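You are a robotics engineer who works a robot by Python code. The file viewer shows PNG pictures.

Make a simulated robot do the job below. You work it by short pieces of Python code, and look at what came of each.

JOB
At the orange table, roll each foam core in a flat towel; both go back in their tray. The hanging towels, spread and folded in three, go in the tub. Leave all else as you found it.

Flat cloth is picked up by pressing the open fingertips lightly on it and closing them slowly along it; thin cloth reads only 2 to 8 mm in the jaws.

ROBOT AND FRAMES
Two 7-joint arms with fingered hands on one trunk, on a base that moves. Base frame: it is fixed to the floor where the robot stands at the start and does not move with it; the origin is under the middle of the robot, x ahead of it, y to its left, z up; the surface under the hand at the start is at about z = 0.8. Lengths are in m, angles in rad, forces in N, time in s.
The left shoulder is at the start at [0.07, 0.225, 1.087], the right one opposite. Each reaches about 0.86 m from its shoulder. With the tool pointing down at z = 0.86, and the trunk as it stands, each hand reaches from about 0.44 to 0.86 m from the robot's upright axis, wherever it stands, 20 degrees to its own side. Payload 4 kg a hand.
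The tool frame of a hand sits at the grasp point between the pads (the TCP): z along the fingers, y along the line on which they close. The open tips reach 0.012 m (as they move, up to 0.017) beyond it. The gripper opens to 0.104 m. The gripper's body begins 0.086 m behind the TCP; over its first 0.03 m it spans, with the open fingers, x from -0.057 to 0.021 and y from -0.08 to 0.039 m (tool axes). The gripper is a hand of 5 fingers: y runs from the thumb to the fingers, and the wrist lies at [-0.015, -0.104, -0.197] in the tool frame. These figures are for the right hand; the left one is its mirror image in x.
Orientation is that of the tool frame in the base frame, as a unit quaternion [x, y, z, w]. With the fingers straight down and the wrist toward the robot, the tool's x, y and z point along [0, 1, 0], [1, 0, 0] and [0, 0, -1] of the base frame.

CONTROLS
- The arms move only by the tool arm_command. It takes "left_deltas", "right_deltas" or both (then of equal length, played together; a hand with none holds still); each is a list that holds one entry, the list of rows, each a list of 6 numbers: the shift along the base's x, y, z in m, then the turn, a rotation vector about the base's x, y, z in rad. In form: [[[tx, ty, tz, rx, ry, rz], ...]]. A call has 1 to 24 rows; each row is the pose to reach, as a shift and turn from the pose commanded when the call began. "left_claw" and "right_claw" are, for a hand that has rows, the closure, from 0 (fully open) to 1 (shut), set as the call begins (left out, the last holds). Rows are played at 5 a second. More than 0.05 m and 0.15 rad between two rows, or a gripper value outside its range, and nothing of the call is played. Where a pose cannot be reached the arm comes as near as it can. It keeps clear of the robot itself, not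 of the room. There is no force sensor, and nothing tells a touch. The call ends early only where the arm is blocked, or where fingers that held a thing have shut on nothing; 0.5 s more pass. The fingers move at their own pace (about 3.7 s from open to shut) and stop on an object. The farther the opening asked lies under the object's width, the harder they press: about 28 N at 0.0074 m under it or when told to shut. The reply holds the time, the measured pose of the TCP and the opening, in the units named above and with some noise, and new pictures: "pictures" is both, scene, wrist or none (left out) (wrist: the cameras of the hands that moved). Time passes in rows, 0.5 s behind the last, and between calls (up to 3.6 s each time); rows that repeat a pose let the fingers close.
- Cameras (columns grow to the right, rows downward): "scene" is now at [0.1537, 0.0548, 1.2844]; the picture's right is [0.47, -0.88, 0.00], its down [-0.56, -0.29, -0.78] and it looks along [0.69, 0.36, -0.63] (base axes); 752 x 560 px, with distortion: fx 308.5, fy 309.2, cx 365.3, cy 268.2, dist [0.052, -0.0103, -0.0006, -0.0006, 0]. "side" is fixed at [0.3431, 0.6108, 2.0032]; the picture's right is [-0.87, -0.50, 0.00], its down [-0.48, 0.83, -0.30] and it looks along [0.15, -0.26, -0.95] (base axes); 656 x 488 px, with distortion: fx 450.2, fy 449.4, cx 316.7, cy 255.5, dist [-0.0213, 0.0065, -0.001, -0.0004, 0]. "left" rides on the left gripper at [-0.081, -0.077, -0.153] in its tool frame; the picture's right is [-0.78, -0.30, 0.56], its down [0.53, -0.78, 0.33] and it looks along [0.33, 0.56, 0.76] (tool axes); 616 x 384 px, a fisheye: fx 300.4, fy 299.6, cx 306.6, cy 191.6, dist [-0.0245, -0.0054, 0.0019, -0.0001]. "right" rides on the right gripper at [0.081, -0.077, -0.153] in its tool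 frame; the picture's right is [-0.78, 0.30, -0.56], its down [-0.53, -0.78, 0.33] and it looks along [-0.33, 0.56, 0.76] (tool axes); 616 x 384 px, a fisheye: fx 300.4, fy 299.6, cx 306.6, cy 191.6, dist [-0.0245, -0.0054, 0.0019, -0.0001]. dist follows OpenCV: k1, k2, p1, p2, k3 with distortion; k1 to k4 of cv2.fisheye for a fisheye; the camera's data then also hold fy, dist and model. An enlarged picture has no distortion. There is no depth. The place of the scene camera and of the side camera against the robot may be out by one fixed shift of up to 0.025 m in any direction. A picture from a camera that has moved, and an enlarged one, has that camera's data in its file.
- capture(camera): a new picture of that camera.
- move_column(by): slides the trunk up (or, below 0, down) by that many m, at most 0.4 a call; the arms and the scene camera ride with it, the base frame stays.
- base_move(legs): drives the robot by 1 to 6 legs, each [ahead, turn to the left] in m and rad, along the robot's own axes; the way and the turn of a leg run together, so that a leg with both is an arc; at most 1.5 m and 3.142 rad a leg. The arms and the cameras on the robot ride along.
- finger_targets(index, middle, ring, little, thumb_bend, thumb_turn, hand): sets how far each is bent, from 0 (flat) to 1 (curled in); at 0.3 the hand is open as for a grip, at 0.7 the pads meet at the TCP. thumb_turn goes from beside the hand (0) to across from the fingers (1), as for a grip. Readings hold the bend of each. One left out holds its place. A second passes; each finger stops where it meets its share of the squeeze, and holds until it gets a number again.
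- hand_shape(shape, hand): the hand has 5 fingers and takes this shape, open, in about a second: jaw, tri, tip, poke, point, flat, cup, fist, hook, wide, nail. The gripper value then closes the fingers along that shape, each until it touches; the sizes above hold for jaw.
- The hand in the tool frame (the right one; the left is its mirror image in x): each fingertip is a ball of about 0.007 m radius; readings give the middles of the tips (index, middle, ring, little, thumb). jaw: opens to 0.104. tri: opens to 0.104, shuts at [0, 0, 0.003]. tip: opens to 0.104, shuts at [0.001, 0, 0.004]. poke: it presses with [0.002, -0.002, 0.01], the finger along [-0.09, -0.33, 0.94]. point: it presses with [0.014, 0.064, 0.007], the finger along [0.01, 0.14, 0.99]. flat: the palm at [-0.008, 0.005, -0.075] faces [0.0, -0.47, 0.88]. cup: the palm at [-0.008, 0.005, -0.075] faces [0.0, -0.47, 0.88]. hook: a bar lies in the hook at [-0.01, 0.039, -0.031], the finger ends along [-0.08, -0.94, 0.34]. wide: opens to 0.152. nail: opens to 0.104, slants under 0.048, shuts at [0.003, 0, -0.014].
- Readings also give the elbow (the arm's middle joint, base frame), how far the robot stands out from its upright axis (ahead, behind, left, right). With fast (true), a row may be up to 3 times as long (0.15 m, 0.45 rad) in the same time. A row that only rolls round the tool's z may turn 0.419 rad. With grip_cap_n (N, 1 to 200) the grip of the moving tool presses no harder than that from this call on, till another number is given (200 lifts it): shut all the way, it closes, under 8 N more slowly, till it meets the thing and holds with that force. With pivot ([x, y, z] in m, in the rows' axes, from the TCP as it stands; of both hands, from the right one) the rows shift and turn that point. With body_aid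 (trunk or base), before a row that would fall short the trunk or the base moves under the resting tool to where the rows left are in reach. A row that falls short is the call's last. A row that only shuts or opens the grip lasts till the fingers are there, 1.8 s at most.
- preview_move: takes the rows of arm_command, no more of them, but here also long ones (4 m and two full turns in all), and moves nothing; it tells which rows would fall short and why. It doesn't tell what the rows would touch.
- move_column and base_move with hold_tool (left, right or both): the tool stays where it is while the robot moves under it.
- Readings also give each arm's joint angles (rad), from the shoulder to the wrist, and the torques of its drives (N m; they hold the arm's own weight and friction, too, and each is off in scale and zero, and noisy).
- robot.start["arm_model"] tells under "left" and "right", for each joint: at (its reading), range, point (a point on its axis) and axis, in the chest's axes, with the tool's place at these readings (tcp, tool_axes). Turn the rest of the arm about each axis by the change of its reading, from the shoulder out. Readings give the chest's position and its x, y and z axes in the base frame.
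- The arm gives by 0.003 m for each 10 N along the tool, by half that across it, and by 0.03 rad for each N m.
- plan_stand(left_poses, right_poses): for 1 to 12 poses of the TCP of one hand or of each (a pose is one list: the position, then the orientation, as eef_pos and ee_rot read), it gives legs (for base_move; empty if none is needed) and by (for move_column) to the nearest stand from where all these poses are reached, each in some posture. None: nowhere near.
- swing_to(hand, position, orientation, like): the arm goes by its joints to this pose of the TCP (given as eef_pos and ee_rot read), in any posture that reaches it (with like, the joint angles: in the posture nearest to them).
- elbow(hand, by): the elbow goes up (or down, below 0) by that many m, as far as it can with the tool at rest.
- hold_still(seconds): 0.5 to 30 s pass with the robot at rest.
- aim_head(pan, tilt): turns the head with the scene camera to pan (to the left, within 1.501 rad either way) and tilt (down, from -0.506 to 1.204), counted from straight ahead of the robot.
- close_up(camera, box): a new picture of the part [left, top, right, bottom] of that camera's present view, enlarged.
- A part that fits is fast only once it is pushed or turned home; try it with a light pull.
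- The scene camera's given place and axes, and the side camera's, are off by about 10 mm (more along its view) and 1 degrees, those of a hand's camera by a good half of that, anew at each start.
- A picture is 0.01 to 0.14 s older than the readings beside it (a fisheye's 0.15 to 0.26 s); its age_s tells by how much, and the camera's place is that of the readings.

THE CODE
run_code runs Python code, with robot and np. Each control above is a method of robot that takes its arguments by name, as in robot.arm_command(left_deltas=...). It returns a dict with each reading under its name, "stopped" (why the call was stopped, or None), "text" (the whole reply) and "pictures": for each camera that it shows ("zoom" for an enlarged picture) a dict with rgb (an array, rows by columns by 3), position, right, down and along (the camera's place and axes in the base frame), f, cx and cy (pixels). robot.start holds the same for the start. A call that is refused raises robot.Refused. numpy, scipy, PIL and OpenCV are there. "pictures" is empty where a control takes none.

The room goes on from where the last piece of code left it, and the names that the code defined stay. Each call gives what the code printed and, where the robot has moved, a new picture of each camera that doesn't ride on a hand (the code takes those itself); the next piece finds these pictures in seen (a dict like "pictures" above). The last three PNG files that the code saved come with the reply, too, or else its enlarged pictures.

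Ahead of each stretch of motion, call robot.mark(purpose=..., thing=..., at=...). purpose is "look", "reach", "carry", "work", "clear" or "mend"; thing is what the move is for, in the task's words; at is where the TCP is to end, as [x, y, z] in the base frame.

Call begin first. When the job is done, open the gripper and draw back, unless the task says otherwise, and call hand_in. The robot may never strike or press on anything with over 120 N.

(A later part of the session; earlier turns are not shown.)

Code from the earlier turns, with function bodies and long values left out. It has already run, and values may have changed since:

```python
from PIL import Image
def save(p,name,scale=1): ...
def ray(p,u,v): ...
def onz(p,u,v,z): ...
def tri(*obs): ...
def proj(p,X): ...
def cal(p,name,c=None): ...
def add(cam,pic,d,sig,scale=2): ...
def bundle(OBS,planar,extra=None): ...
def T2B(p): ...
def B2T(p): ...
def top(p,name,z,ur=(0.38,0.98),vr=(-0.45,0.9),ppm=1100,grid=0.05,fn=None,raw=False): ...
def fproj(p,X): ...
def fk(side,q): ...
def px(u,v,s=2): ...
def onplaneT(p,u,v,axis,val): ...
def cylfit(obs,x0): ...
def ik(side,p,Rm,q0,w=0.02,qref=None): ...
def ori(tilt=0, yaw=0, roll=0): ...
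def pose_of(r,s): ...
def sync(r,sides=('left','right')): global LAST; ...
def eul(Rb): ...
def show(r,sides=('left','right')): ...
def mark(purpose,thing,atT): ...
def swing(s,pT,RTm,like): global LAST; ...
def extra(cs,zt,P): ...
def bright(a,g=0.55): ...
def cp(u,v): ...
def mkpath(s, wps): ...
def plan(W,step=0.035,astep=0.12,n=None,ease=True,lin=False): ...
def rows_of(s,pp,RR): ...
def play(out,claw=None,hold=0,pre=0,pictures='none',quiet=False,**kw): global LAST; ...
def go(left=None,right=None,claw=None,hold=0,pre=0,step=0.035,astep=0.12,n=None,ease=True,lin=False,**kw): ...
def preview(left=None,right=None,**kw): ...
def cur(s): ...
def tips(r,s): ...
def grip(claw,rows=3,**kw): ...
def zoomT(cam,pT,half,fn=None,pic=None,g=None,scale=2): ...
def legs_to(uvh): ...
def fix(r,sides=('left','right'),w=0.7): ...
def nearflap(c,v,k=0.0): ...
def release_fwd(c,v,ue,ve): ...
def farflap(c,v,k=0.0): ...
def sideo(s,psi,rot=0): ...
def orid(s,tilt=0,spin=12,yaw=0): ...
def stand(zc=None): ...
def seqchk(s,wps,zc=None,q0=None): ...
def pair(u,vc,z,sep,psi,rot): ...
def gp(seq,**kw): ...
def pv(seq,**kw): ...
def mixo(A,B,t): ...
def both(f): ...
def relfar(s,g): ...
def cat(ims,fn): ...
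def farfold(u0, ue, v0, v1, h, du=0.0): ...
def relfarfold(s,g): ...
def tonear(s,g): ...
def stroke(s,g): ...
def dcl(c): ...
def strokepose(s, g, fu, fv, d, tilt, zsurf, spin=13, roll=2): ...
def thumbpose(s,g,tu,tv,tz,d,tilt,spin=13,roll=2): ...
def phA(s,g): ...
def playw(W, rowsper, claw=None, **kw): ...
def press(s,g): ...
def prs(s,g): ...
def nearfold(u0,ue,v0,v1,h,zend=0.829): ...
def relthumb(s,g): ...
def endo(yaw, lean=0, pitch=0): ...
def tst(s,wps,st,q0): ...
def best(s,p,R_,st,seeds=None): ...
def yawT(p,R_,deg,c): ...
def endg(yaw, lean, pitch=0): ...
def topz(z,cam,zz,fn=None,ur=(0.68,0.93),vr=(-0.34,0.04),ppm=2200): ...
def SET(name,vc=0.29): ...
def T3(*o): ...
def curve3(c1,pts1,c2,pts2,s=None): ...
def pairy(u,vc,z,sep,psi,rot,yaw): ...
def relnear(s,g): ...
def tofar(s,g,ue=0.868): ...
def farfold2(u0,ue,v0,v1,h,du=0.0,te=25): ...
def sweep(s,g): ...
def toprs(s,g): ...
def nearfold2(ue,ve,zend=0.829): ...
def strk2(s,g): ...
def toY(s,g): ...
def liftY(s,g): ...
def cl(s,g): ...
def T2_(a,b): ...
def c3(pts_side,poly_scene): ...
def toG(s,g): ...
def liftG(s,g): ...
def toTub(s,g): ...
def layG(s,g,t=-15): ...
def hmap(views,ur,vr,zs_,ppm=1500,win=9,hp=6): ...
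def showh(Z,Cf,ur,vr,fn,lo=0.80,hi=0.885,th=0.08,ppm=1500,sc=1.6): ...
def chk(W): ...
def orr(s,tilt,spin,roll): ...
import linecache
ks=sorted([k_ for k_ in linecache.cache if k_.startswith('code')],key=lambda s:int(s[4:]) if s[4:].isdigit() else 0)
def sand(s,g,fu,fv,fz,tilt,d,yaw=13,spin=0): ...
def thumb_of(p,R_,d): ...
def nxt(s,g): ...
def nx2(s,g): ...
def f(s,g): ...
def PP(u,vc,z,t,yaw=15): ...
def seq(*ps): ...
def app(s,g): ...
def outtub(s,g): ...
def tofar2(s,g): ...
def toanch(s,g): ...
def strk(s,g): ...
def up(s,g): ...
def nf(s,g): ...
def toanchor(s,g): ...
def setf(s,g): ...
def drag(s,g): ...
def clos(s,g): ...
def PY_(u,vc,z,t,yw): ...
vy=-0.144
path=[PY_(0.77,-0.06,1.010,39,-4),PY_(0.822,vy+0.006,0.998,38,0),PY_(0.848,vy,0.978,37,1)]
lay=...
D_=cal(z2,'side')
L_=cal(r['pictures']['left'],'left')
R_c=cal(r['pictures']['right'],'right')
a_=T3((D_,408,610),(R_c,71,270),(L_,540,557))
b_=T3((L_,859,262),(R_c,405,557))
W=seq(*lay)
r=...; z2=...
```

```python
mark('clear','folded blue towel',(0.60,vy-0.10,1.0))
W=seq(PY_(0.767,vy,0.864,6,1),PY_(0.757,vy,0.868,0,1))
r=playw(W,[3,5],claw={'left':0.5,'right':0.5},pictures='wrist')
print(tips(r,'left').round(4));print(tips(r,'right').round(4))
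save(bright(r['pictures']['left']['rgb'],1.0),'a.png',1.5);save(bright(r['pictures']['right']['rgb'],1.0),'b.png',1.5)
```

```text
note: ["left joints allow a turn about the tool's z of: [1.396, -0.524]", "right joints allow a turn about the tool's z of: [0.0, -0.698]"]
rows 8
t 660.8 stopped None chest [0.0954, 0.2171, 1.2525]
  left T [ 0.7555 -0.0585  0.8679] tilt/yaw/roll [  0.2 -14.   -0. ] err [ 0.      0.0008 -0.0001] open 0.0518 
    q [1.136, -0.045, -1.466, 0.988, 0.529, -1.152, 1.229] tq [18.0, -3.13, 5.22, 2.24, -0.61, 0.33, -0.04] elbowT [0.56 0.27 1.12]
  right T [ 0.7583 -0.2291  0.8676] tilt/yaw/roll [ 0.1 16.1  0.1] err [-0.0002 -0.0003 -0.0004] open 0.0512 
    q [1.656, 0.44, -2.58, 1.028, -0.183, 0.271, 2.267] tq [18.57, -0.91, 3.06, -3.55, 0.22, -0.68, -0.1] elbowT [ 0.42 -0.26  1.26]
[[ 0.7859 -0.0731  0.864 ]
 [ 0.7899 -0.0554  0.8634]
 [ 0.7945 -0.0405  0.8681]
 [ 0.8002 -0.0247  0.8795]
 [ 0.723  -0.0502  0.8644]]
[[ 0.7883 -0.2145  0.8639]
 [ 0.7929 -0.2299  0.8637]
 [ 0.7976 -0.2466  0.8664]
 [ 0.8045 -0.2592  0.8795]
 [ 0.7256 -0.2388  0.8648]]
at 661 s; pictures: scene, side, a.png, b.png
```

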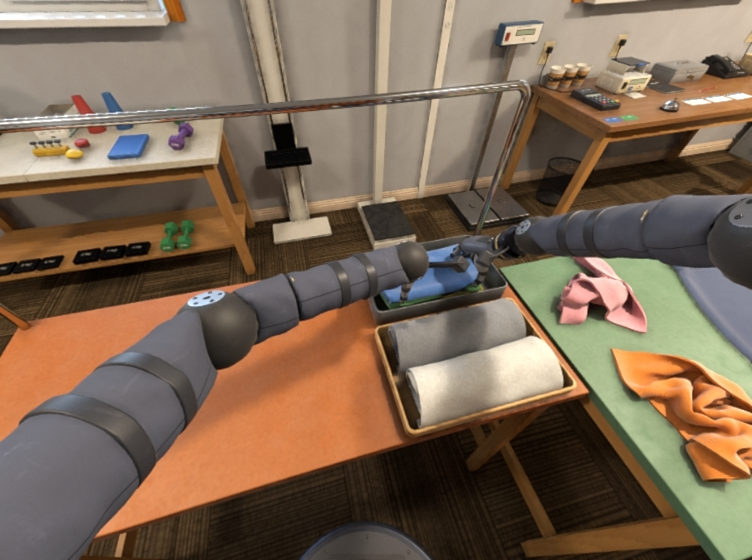

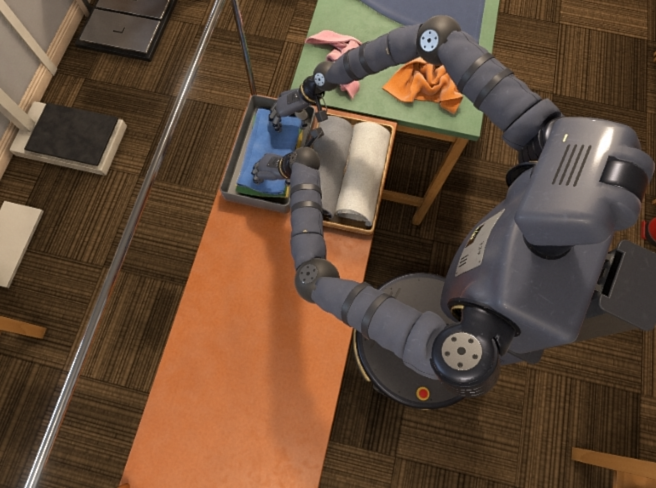

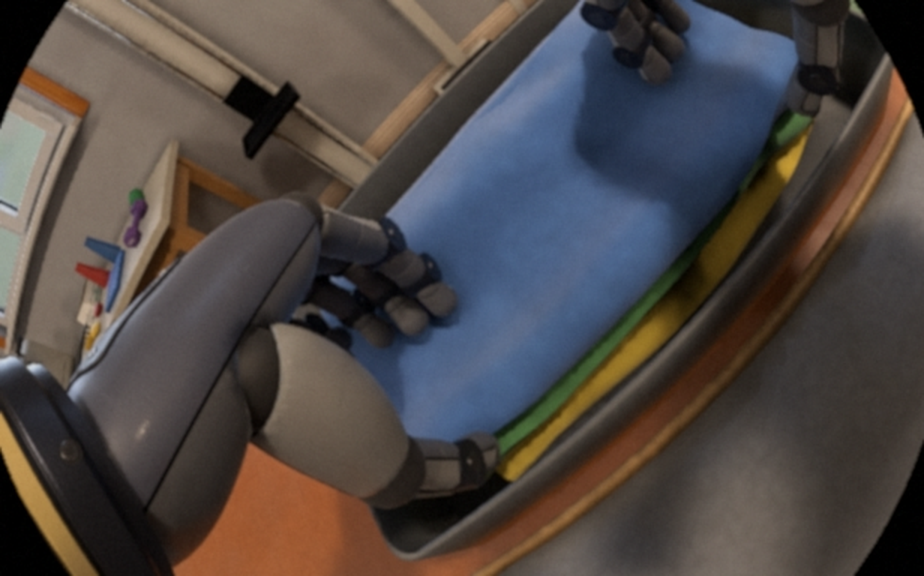

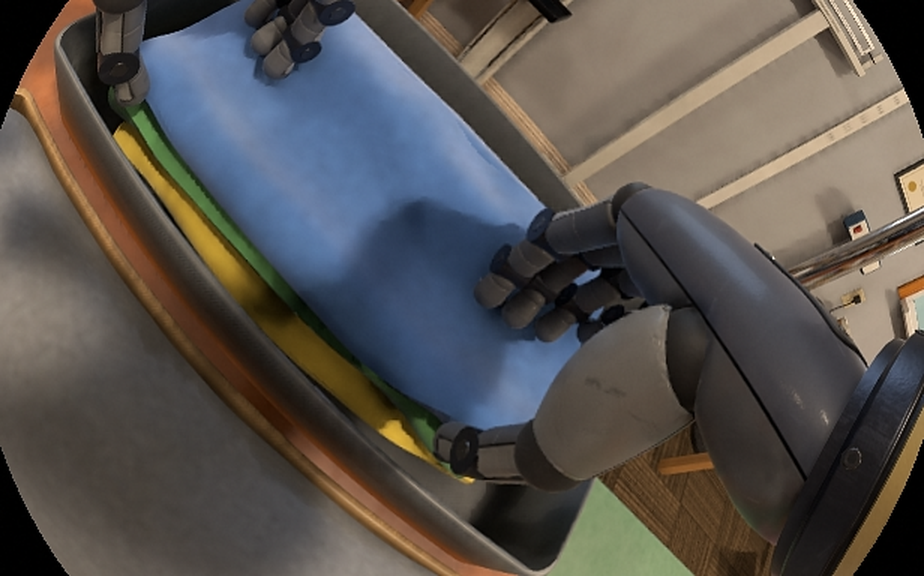

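```python
END={'left':(0.63,0.20,1.0),'right':(0.60,-0.33,1.05)}
def rise(s,g):
    p,R_=cur(s);return [(p+[-0.002,0,0.025],R_),(p+[-0.012,g*0.006,0.06],R_)]
def back(s,g):
    p,R_=cur(s);e=np.array(END[s]);E=orid(s,22,0,-g*15)
    return [((0.5*(p[0]+e[0])+0.01,0.5*(p[1]+e[1]),e[2]-0.012),mixo(R_,E,0.6)),(e,E)]
if chk(both(lambda s,g:rise(s,g)+back(s,g))):
    mark('clear','folded blue towel',END['right'])
    r=go(**both(rise),n=3,ease=False)
    if not r['stopped']:
        r=go(**both(back),claw={'left':0,'right':0},step=0.035,pictures='wrist')
        z2=zoomT('side',(0.81,-0.14,0.85),72,'a.png',scale=1.5,g=0.95);topz(z2,'side',0.850).save('c.png')
        zs=zoomT('scene',(0.80,-0.15,0.84),62,'b.png',scale=1.4,g=0.95)
```

```text
13 ['every row is in reach']
note: ["left joints allow a turn about the tool's z of: [1.745, -0.698]", "right joints allow a turn about the tool's z of: [0.0, -0.873]"]
rows 3
t 662.0 stopped None chest [0.0959, 0.2172, 1.2525]
  left T [ 0.7439 -0.0525  0.9281] tilt/yaw/roll [  0.2 -14.   -0.1] err [0.0004 0.0007 0.0001] open 0.0518 
    q [1.197, 0.019, -1.408, 1.182, 0.562, -1.314, 1.23] tq [17.89, -2.76, 5.76, 2.32, -0.58, 0.36, -0.05] elbowT [0.57 0.29 1.14]
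  right T [ 0.7465 -0.2347  0.9277] tilt/yaw/roll [ 0.1 16.1  0.1] err [ 0.      0.0001 -0.0003] open 0.0512 
    q [1.822, 0.522, -2.581, 1.194, -0.442, 0.293, 2.51] tq [17.53, -1.58, 4.0, -3.54, 0.24, -0.68, -0.03] elbowT [ 0.4  -0.28  1.31]
note: ["left joints allow a turn about the tool's z of: [5.411, -0.524]", "right joints allow a turn about the tool's z of: [0.0, -5.76]"]
rows 11
t 664.7 stopped None chest [0.0954, 0.2172, 1.2529]
  left T [0.6295 0.2001 1.0005] tilt/yaw/roll [ 21.8 -15.1  -0.3] err [-0.0005  0.0001  0.0005] open 0.0958 
    q [1.101, 0.88, -1.562, 2.461, 0.082, -1.578, 1.567] tq [10.47, 1.74, 5.09, 2.59, -0.89, -0.03, -0.01] elbowT [0.53 0.56 1.15]
  right T [ 0.5996 -0.3297  1.05  ] tilt/yaw/roll [21.9 15.2  0. ] err [-0.0004  0.0003  0.    ] open 0.1008 
    q [2.091, 1.422, -2.334, 1.759, -0.97, 0.349, 2.482] tq [8.19, -6.27, 7.26, -0.02, 0.29, -1.14, -0.04] elbowT [ 0.14 -0.38  1.27]
at 668 s; pictures: scene, side, a.png, c.png, b.png
```

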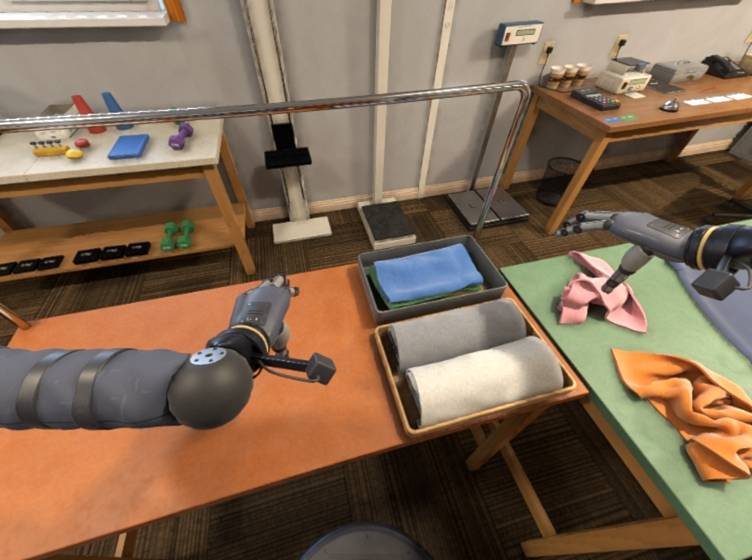

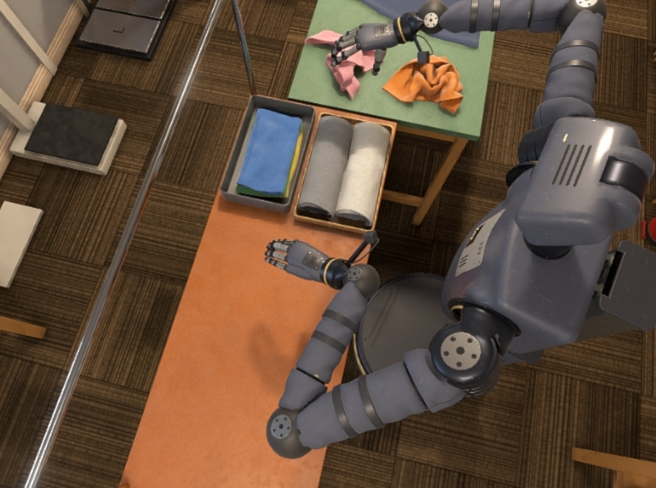

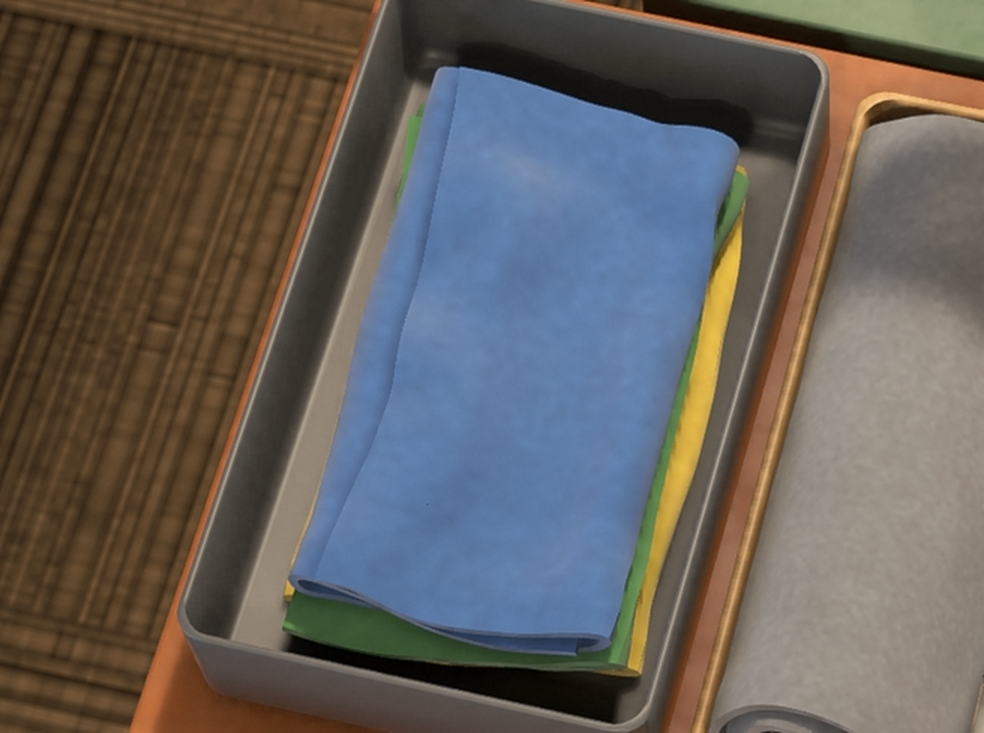

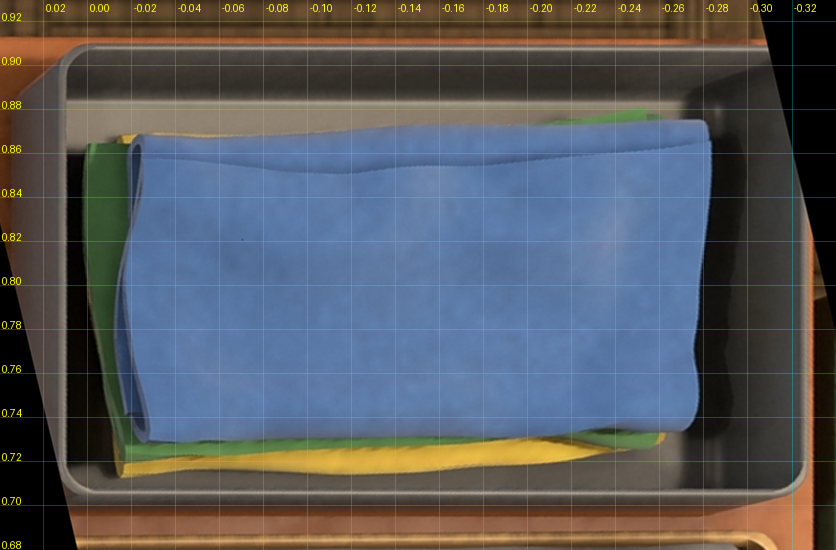

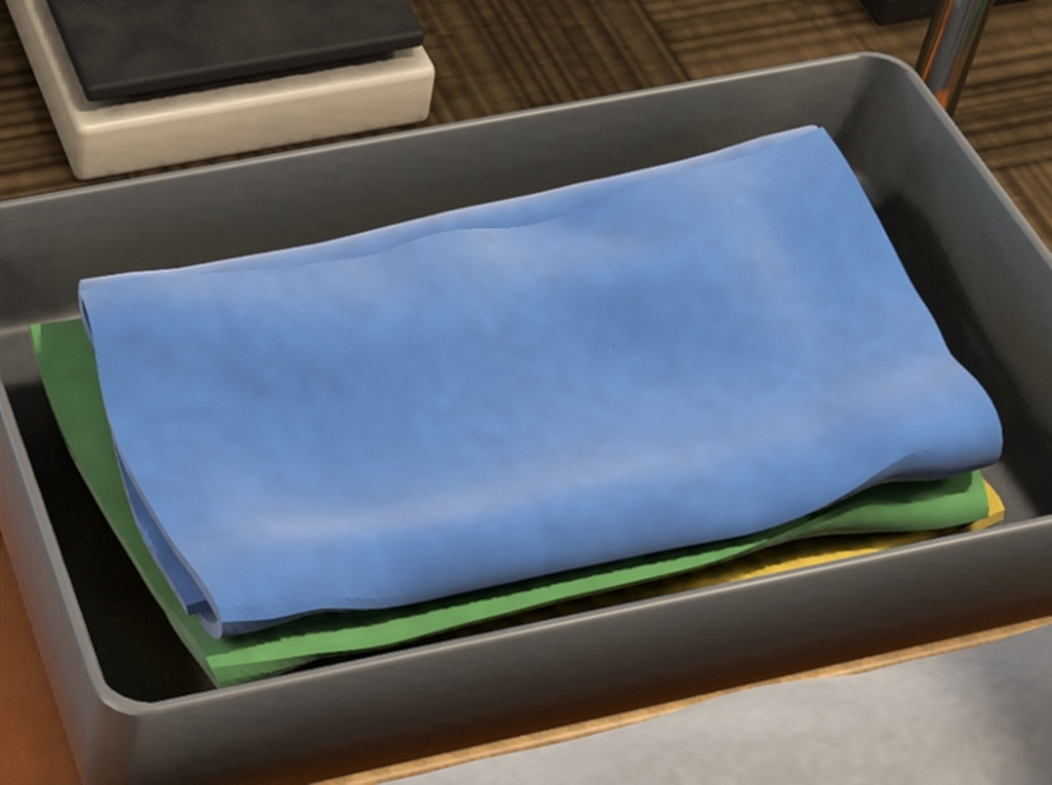

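```python
ps=robot.capture(camera='side')['pictures']['side']
p0=robot.start['pictures']['side']
cat([Image.fromarray(p0['rgb']),Image.fromarray(ps['rgb'])],'a.png')
zt=zoomT('scene',(0.57,-0.15,0.84),115,'b.png',scale=1.4,g=1.1)
zl=zoomT('left',(0.57,-0.02,0.83),110,'c.png',scale=1.3,g=1.0)
V=[cal(z2,'side'),cal(zs,'scene')]
Z,Cf=hmap(V,(0.73,0.87),(-0.28,-0.02),np.arange(0.83,0.885,0.002))
print(np.percentile(Z[Cf>0.2],[10,50,90]))
```

```text
[0.844 0.858 0.88 ]
at 673 s; pictures: a.png, b.png, c.png
```

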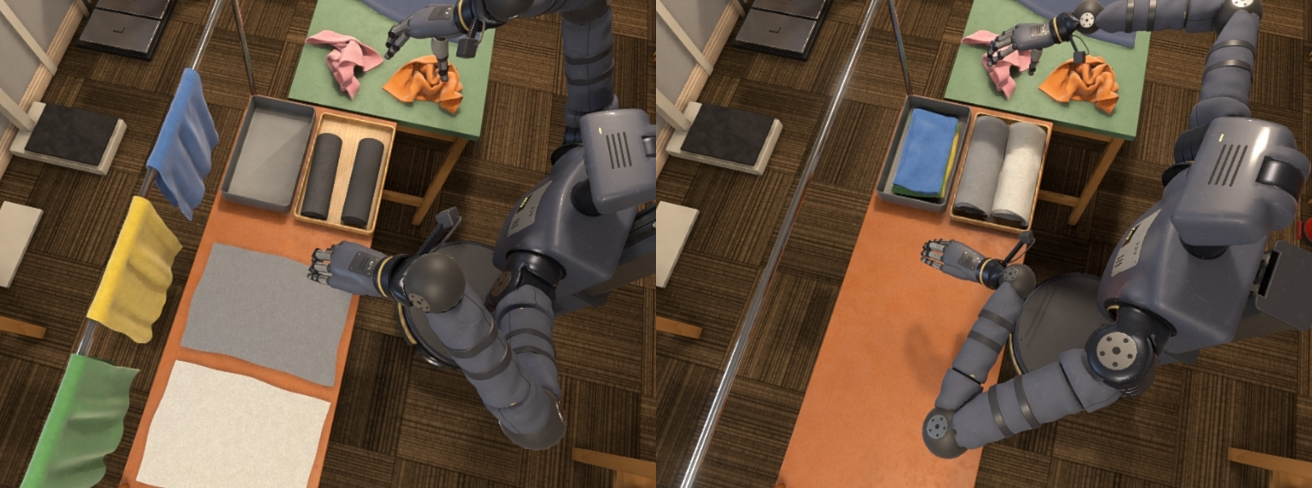

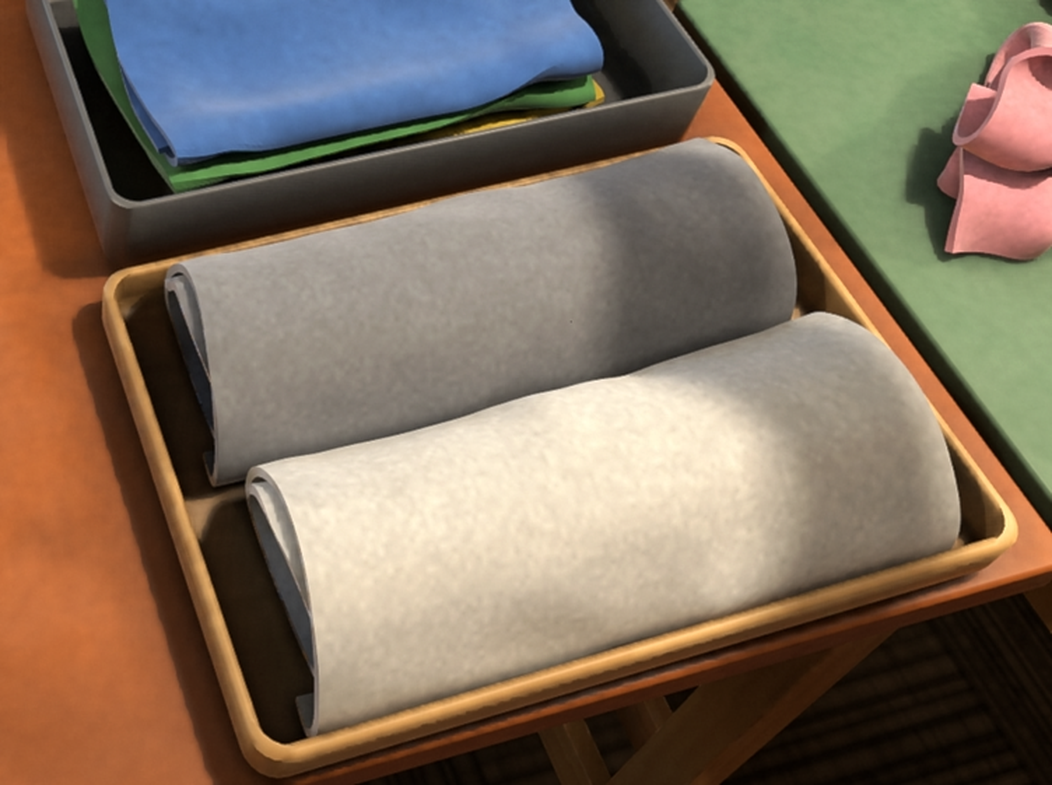

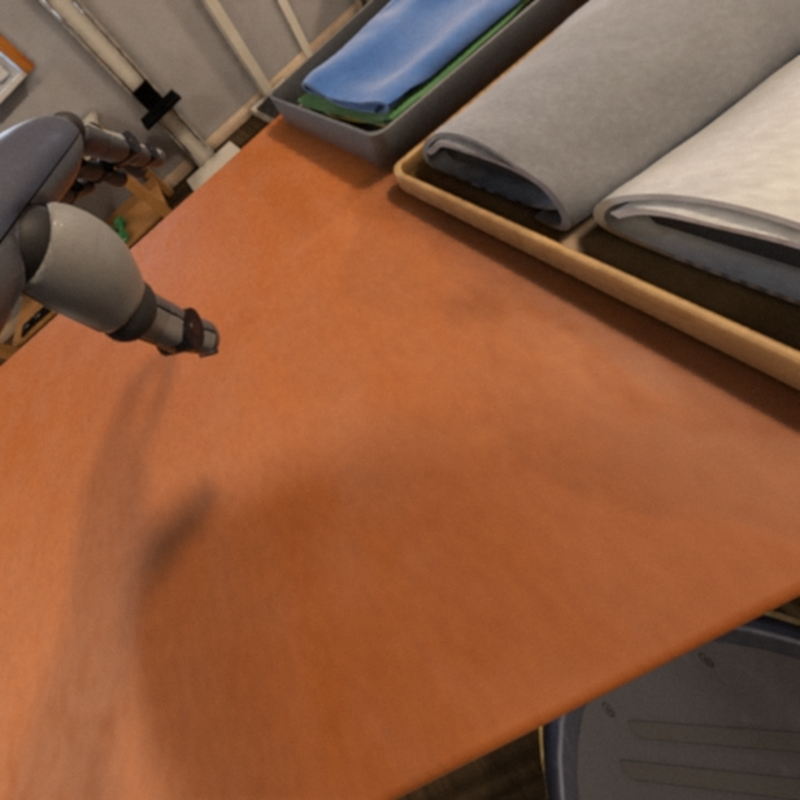

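```python
za=zoomT('side',(0.57,-0.02,0.835),55,'a.png',scale=1.6,g=0.7)
zb=zoomT('left',(0.57,-0.02,0.835),75,'b.png',scale=1.5,g=0.65)
zc=zoomT('right',(0.57,-0.29,0.835),90,'c.png',scale=1.3,g=0.7)
```

```text
at 679 s; pictures: a.png, b.png, c.png
```

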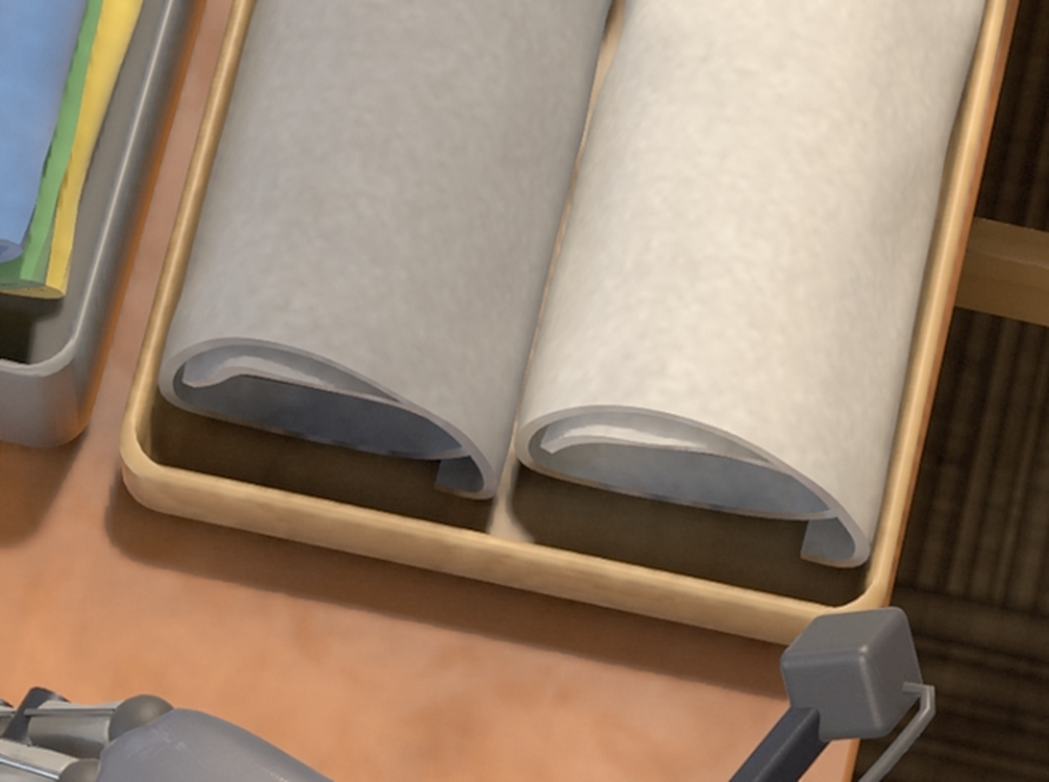

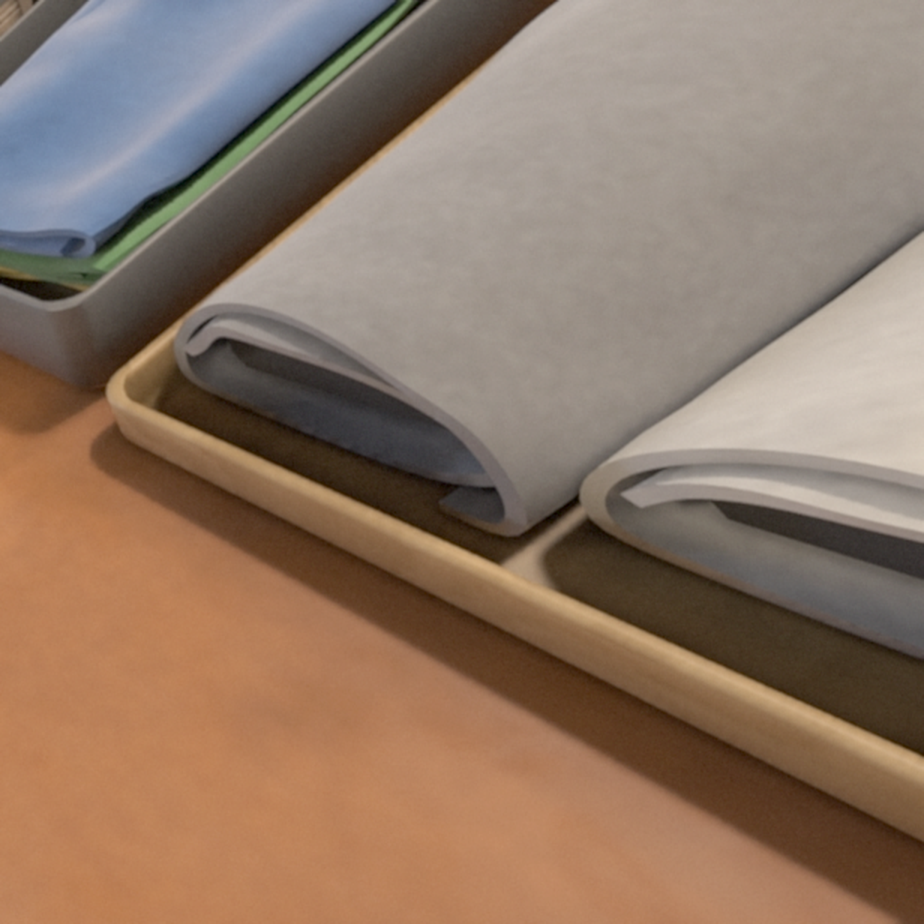

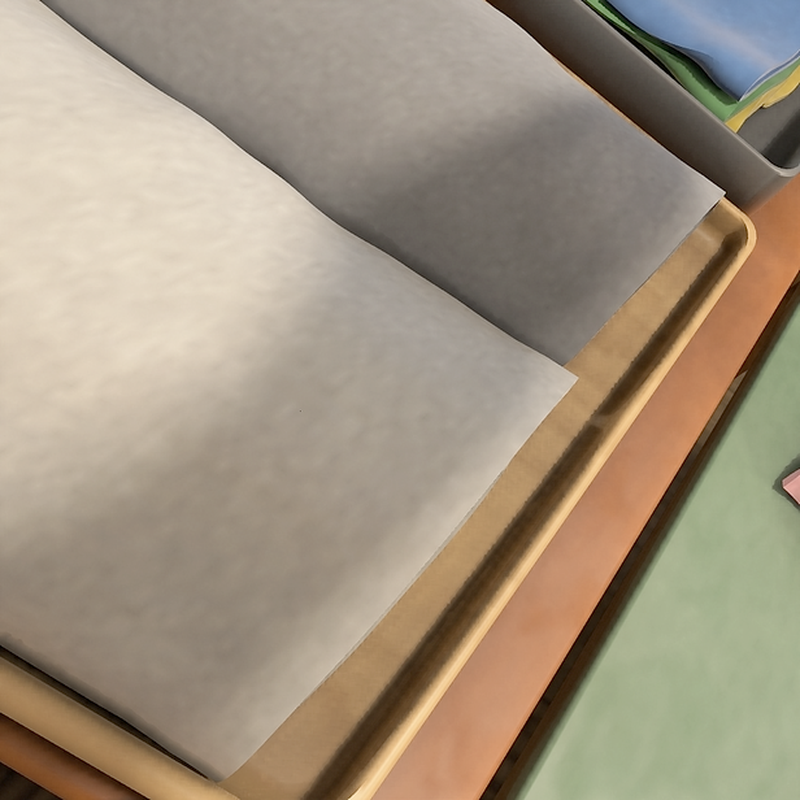

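```python
zd=zoomT('side',(0.57,-0.15,0.84),72)
zt=zoomT('scene',(0.57,-0.15,0.84),115)
zl=zoomT('left',(0.57,-0.10,0.84),120);zr=zoomT('right',(0.57,-0.18,0.84),150)
V=[cal(zd,'side'),cal(zt,'scene'),cal(zr,'right')]
ur=(0.45,0.70);vr=(-0.32,0.02)
Z,Cf=hmap(V,ur,vr,np.arange(0.804,0.89,0.0015),win=6)
showh(Z,Cf,ur,vr,'a.png',hi=0.885)
for v in (-0.04,-0.10,-0.16,-0.22,-0.27):
    j=int((vr[1]-v)*1500);print(v,[int(1000*np.median(Z[int((ur[1]-u)*1500),j-15:j+15])) for u in np.arange(0.69,0.455,-0.01)])
top(zd,'side',0.84,ur=ur,vr=(-0.35,0.05),ppm=2400,grid=0.02,fn='b.png')
top(p0,'side',0.83,ur=(0.42,0.95),vr=(-0.35,0.80),ppm=1000,grid=0.05,fn='c.png')
```

```text
-0.04 [830, 848, 848, 857, 868, 869, 869, 869, 866, 857, 827, 833, 833, 836, 863, 881, 869, 824, 818, 865, 857, 848, 832, 830]
-0.1 [884, 850, 847, 859, 868, 869, 871, 868, 866, 854, 807, 830, 830, 841, 862, 868, 869, 871, 869, 866, 854, 849, 830, 830]
-0.16 [887, 847, 847, 859, 868, 869, 869, 868, 865, 856, 845, 841, 839, 847, 863, 866, 869, 869, 868, 865, 856, 812, 830, 830]
-0.22 [832, 848, 848, 859, 868, 869, 869, 868, 865, 859, 839, 836, 835, 847, 880, 868, 869, 871, 869, 863, 857, 818, 833, 829]
-0.27 [836, 847, 847, 858, 868, 871, 871, 868, 865, 857, 845, 835, 835, 856, 865, 869, 869, 870, 868, 863, 856, 848, 830, 829]
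at 684 s; pictures: a.png, b.png, c.png
```

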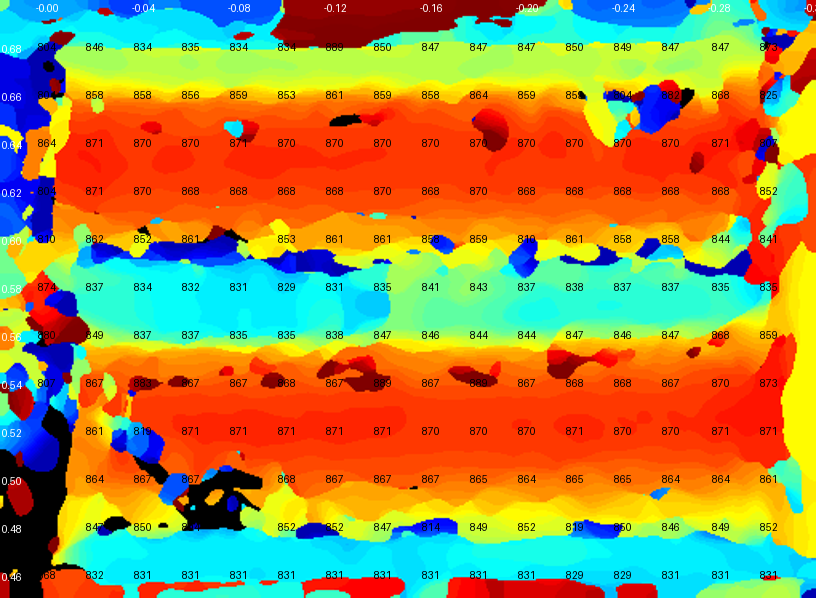

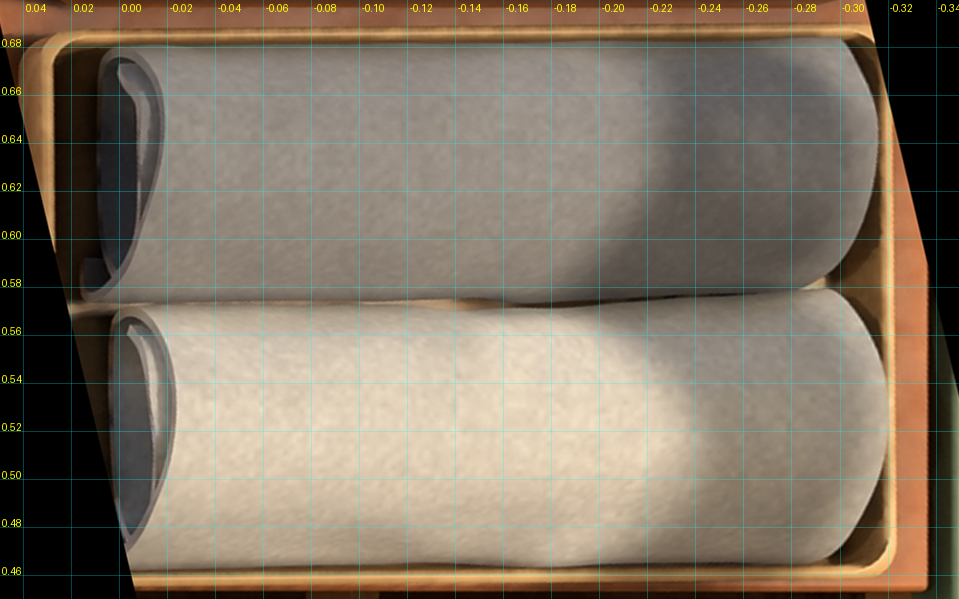

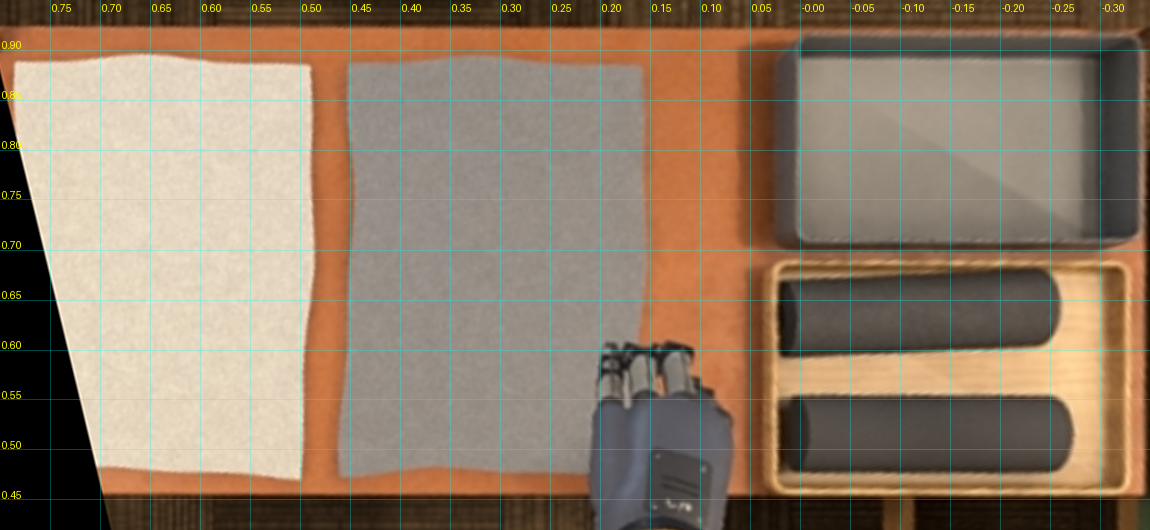

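```python
tot=0
for k_ in ks:
    n=int(k_[4:])
    if n<84:
        src=''.join(linecache.cache[k_][2])
        if any(w in src for w in ('=go(','playw(','grip(','gp(','base_move')) and 'def go' not in src:
            L=[l for l in src.split('\n') if not any(w in l for w in ('save(','top(','cat(','print(','zoomT(','preview(','every row'))]
            t='\n'.join(L)[:520];tot+=len(t)
            if tot<15000: print('#####',k_);print(t)
```

```text
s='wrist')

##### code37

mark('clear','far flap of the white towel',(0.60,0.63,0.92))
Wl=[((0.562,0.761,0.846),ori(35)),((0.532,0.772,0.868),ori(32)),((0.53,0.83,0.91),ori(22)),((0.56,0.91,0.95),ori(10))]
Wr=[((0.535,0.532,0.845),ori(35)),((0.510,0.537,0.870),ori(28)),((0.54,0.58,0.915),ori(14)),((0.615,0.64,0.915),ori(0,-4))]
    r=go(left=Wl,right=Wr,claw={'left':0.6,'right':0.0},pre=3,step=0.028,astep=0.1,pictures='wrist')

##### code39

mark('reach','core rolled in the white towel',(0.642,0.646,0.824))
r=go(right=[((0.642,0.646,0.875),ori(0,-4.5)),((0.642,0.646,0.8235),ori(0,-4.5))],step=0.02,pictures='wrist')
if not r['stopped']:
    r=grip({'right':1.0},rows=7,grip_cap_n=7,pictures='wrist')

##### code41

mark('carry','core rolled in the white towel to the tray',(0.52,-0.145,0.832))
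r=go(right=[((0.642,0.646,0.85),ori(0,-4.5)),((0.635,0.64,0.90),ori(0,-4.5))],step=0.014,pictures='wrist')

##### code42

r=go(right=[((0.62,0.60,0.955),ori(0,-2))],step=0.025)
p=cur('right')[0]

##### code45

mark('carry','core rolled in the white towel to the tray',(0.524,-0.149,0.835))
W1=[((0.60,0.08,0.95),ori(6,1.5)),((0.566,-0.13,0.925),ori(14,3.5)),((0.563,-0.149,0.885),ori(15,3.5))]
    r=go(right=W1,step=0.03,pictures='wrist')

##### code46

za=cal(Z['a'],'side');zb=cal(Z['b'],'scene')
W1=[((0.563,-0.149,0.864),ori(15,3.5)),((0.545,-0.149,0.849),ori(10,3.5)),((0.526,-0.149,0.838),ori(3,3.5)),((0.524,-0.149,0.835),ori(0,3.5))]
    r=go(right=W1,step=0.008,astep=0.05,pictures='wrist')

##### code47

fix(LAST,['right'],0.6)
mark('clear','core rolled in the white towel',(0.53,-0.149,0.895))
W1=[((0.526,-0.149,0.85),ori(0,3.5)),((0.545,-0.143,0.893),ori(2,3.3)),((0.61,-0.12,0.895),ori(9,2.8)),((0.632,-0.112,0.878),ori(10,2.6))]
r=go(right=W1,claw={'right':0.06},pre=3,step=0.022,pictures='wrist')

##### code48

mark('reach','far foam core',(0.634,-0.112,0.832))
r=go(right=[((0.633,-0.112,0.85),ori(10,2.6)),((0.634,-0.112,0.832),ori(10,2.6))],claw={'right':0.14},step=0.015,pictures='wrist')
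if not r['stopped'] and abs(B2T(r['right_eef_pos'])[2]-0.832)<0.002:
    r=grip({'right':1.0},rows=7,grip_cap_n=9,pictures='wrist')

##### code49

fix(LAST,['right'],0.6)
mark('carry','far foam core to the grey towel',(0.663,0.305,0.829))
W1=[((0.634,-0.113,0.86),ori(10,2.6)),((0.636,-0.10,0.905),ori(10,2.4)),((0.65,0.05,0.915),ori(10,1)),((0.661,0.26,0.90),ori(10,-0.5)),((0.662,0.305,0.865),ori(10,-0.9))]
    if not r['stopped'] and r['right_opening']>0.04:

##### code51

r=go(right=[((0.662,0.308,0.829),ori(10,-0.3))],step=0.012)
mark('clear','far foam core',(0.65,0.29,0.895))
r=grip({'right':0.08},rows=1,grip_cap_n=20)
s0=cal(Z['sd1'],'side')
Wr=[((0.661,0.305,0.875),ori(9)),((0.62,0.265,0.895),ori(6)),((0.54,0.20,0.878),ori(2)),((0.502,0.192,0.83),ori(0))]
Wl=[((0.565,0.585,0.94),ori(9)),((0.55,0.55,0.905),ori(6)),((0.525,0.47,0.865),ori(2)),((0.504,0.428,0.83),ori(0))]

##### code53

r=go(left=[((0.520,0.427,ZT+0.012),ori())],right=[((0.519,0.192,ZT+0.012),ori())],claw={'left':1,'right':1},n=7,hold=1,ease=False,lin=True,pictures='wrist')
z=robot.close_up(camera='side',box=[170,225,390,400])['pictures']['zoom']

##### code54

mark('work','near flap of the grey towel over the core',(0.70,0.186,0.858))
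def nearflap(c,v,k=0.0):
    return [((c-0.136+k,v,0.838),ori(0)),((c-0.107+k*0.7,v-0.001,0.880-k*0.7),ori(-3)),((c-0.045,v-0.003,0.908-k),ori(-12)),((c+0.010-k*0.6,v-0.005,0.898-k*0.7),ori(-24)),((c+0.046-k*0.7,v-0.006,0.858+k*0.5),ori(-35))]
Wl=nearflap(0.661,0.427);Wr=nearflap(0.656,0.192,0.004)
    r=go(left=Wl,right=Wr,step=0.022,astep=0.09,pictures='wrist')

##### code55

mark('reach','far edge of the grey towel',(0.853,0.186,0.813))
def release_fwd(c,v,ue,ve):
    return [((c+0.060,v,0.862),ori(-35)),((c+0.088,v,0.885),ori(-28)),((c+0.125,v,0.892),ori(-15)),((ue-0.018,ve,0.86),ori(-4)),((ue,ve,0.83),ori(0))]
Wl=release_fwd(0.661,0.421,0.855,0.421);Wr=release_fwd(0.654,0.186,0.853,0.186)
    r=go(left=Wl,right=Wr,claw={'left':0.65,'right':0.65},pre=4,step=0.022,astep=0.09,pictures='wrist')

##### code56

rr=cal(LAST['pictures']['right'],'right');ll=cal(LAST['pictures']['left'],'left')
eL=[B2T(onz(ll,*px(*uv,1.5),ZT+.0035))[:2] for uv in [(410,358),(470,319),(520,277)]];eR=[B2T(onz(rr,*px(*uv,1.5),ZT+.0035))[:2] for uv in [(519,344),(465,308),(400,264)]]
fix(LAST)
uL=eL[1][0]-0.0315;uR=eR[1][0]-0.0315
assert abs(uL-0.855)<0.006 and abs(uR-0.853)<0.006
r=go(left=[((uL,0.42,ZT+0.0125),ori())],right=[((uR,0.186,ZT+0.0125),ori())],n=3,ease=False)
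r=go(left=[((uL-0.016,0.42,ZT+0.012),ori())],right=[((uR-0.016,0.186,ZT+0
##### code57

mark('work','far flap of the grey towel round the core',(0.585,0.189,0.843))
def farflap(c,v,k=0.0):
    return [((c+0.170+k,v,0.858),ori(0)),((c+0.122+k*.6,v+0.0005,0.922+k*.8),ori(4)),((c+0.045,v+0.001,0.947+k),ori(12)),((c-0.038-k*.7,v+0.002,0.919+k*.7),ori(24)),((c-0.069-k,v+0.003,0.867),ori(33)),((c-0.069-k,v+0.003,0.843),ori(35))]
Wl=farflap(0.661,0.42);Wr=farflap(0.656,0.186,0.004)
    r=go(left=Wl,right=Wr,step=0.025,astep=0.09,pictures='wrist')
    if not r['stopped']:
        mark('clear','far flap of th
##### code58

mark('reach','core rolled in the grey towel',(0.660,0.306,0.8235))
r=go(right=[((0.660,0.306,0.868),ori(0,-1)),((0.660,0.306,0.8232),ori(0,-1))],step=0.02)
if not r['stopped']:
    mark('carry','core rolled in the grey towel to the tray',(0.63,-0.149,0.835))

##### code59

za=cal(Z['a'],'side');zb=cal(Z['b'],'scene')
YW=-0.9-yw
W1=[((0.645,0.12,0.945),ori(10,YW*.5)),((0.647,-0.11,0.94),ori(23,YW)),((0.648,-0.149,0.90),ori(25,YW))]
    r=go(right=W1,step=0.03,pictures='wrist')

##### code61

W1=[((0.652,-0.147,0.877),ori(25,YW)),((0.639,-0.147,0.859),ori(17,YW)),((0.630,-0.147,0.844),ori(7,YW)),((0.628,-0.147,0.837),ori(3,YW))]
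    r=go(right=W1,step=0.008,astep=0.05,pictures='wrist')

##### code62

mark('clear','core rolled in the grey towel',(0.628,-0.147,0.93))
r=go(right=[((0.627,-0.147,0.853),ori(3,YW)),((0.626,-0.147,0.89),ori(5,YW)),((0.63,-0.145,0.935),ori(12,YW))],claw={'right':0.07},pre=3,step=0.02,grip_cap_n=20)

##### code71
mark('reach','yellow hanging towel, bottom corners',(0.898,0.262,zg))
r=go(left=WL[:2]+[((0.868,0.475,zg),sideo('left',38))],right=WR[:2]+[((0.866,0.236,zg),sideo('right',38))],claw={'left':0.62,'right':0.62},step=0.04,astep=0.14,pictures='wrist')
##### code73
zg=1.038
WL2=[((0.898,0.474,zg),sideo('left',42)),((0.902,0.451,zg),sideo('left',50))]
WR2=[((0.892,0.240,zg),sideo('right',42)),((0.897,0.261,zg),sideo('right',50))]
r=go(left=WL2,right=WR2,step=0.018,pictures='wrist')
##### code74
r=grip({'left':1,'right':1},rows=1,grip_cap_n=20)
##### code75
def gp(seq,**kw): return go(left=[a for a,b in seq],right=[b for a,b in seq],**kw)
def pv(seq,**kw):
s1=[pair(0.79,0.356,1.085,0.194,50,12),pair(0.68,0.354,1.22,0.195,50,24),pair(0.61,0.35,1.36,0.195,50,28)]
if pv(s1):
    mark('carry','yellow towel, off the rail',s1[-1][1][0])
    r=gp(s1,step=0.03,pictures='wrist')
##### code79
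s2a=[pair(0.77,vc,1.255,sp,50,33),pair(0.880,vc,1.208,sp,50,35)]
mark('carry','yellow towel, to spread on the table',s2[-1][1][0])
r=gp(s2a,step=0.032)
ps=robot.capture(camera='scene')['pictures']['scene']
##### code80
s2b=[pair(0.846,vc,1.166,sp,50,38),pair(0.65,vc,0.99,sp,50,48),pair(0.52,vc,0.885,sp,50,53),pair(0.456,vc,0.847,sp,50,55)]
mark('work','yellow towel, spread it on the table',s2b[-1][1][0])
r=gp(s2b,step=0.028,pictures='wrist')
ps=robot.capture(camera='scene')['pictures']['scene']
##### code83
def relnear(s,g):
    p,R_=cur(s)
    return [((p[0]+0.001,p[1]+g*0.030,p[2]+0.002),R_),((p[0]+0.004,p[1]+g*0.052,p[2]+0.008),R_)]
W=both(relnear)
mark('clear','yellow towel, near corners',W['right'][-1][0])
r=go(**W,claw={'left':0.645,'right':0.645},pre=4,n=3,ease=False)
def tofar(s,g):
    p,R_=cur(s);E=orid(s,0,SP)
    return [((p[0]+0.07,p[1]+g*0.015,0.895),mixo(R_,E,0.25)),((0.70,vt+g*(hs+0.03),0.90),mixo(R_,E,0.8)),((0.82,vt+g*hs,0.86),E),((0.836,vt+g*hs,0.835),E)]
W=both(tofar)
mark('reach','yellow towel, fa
at 684 s; pictures: none, as the robot has not moved
```

Request:
hand_in()

```text
Handed in.
```

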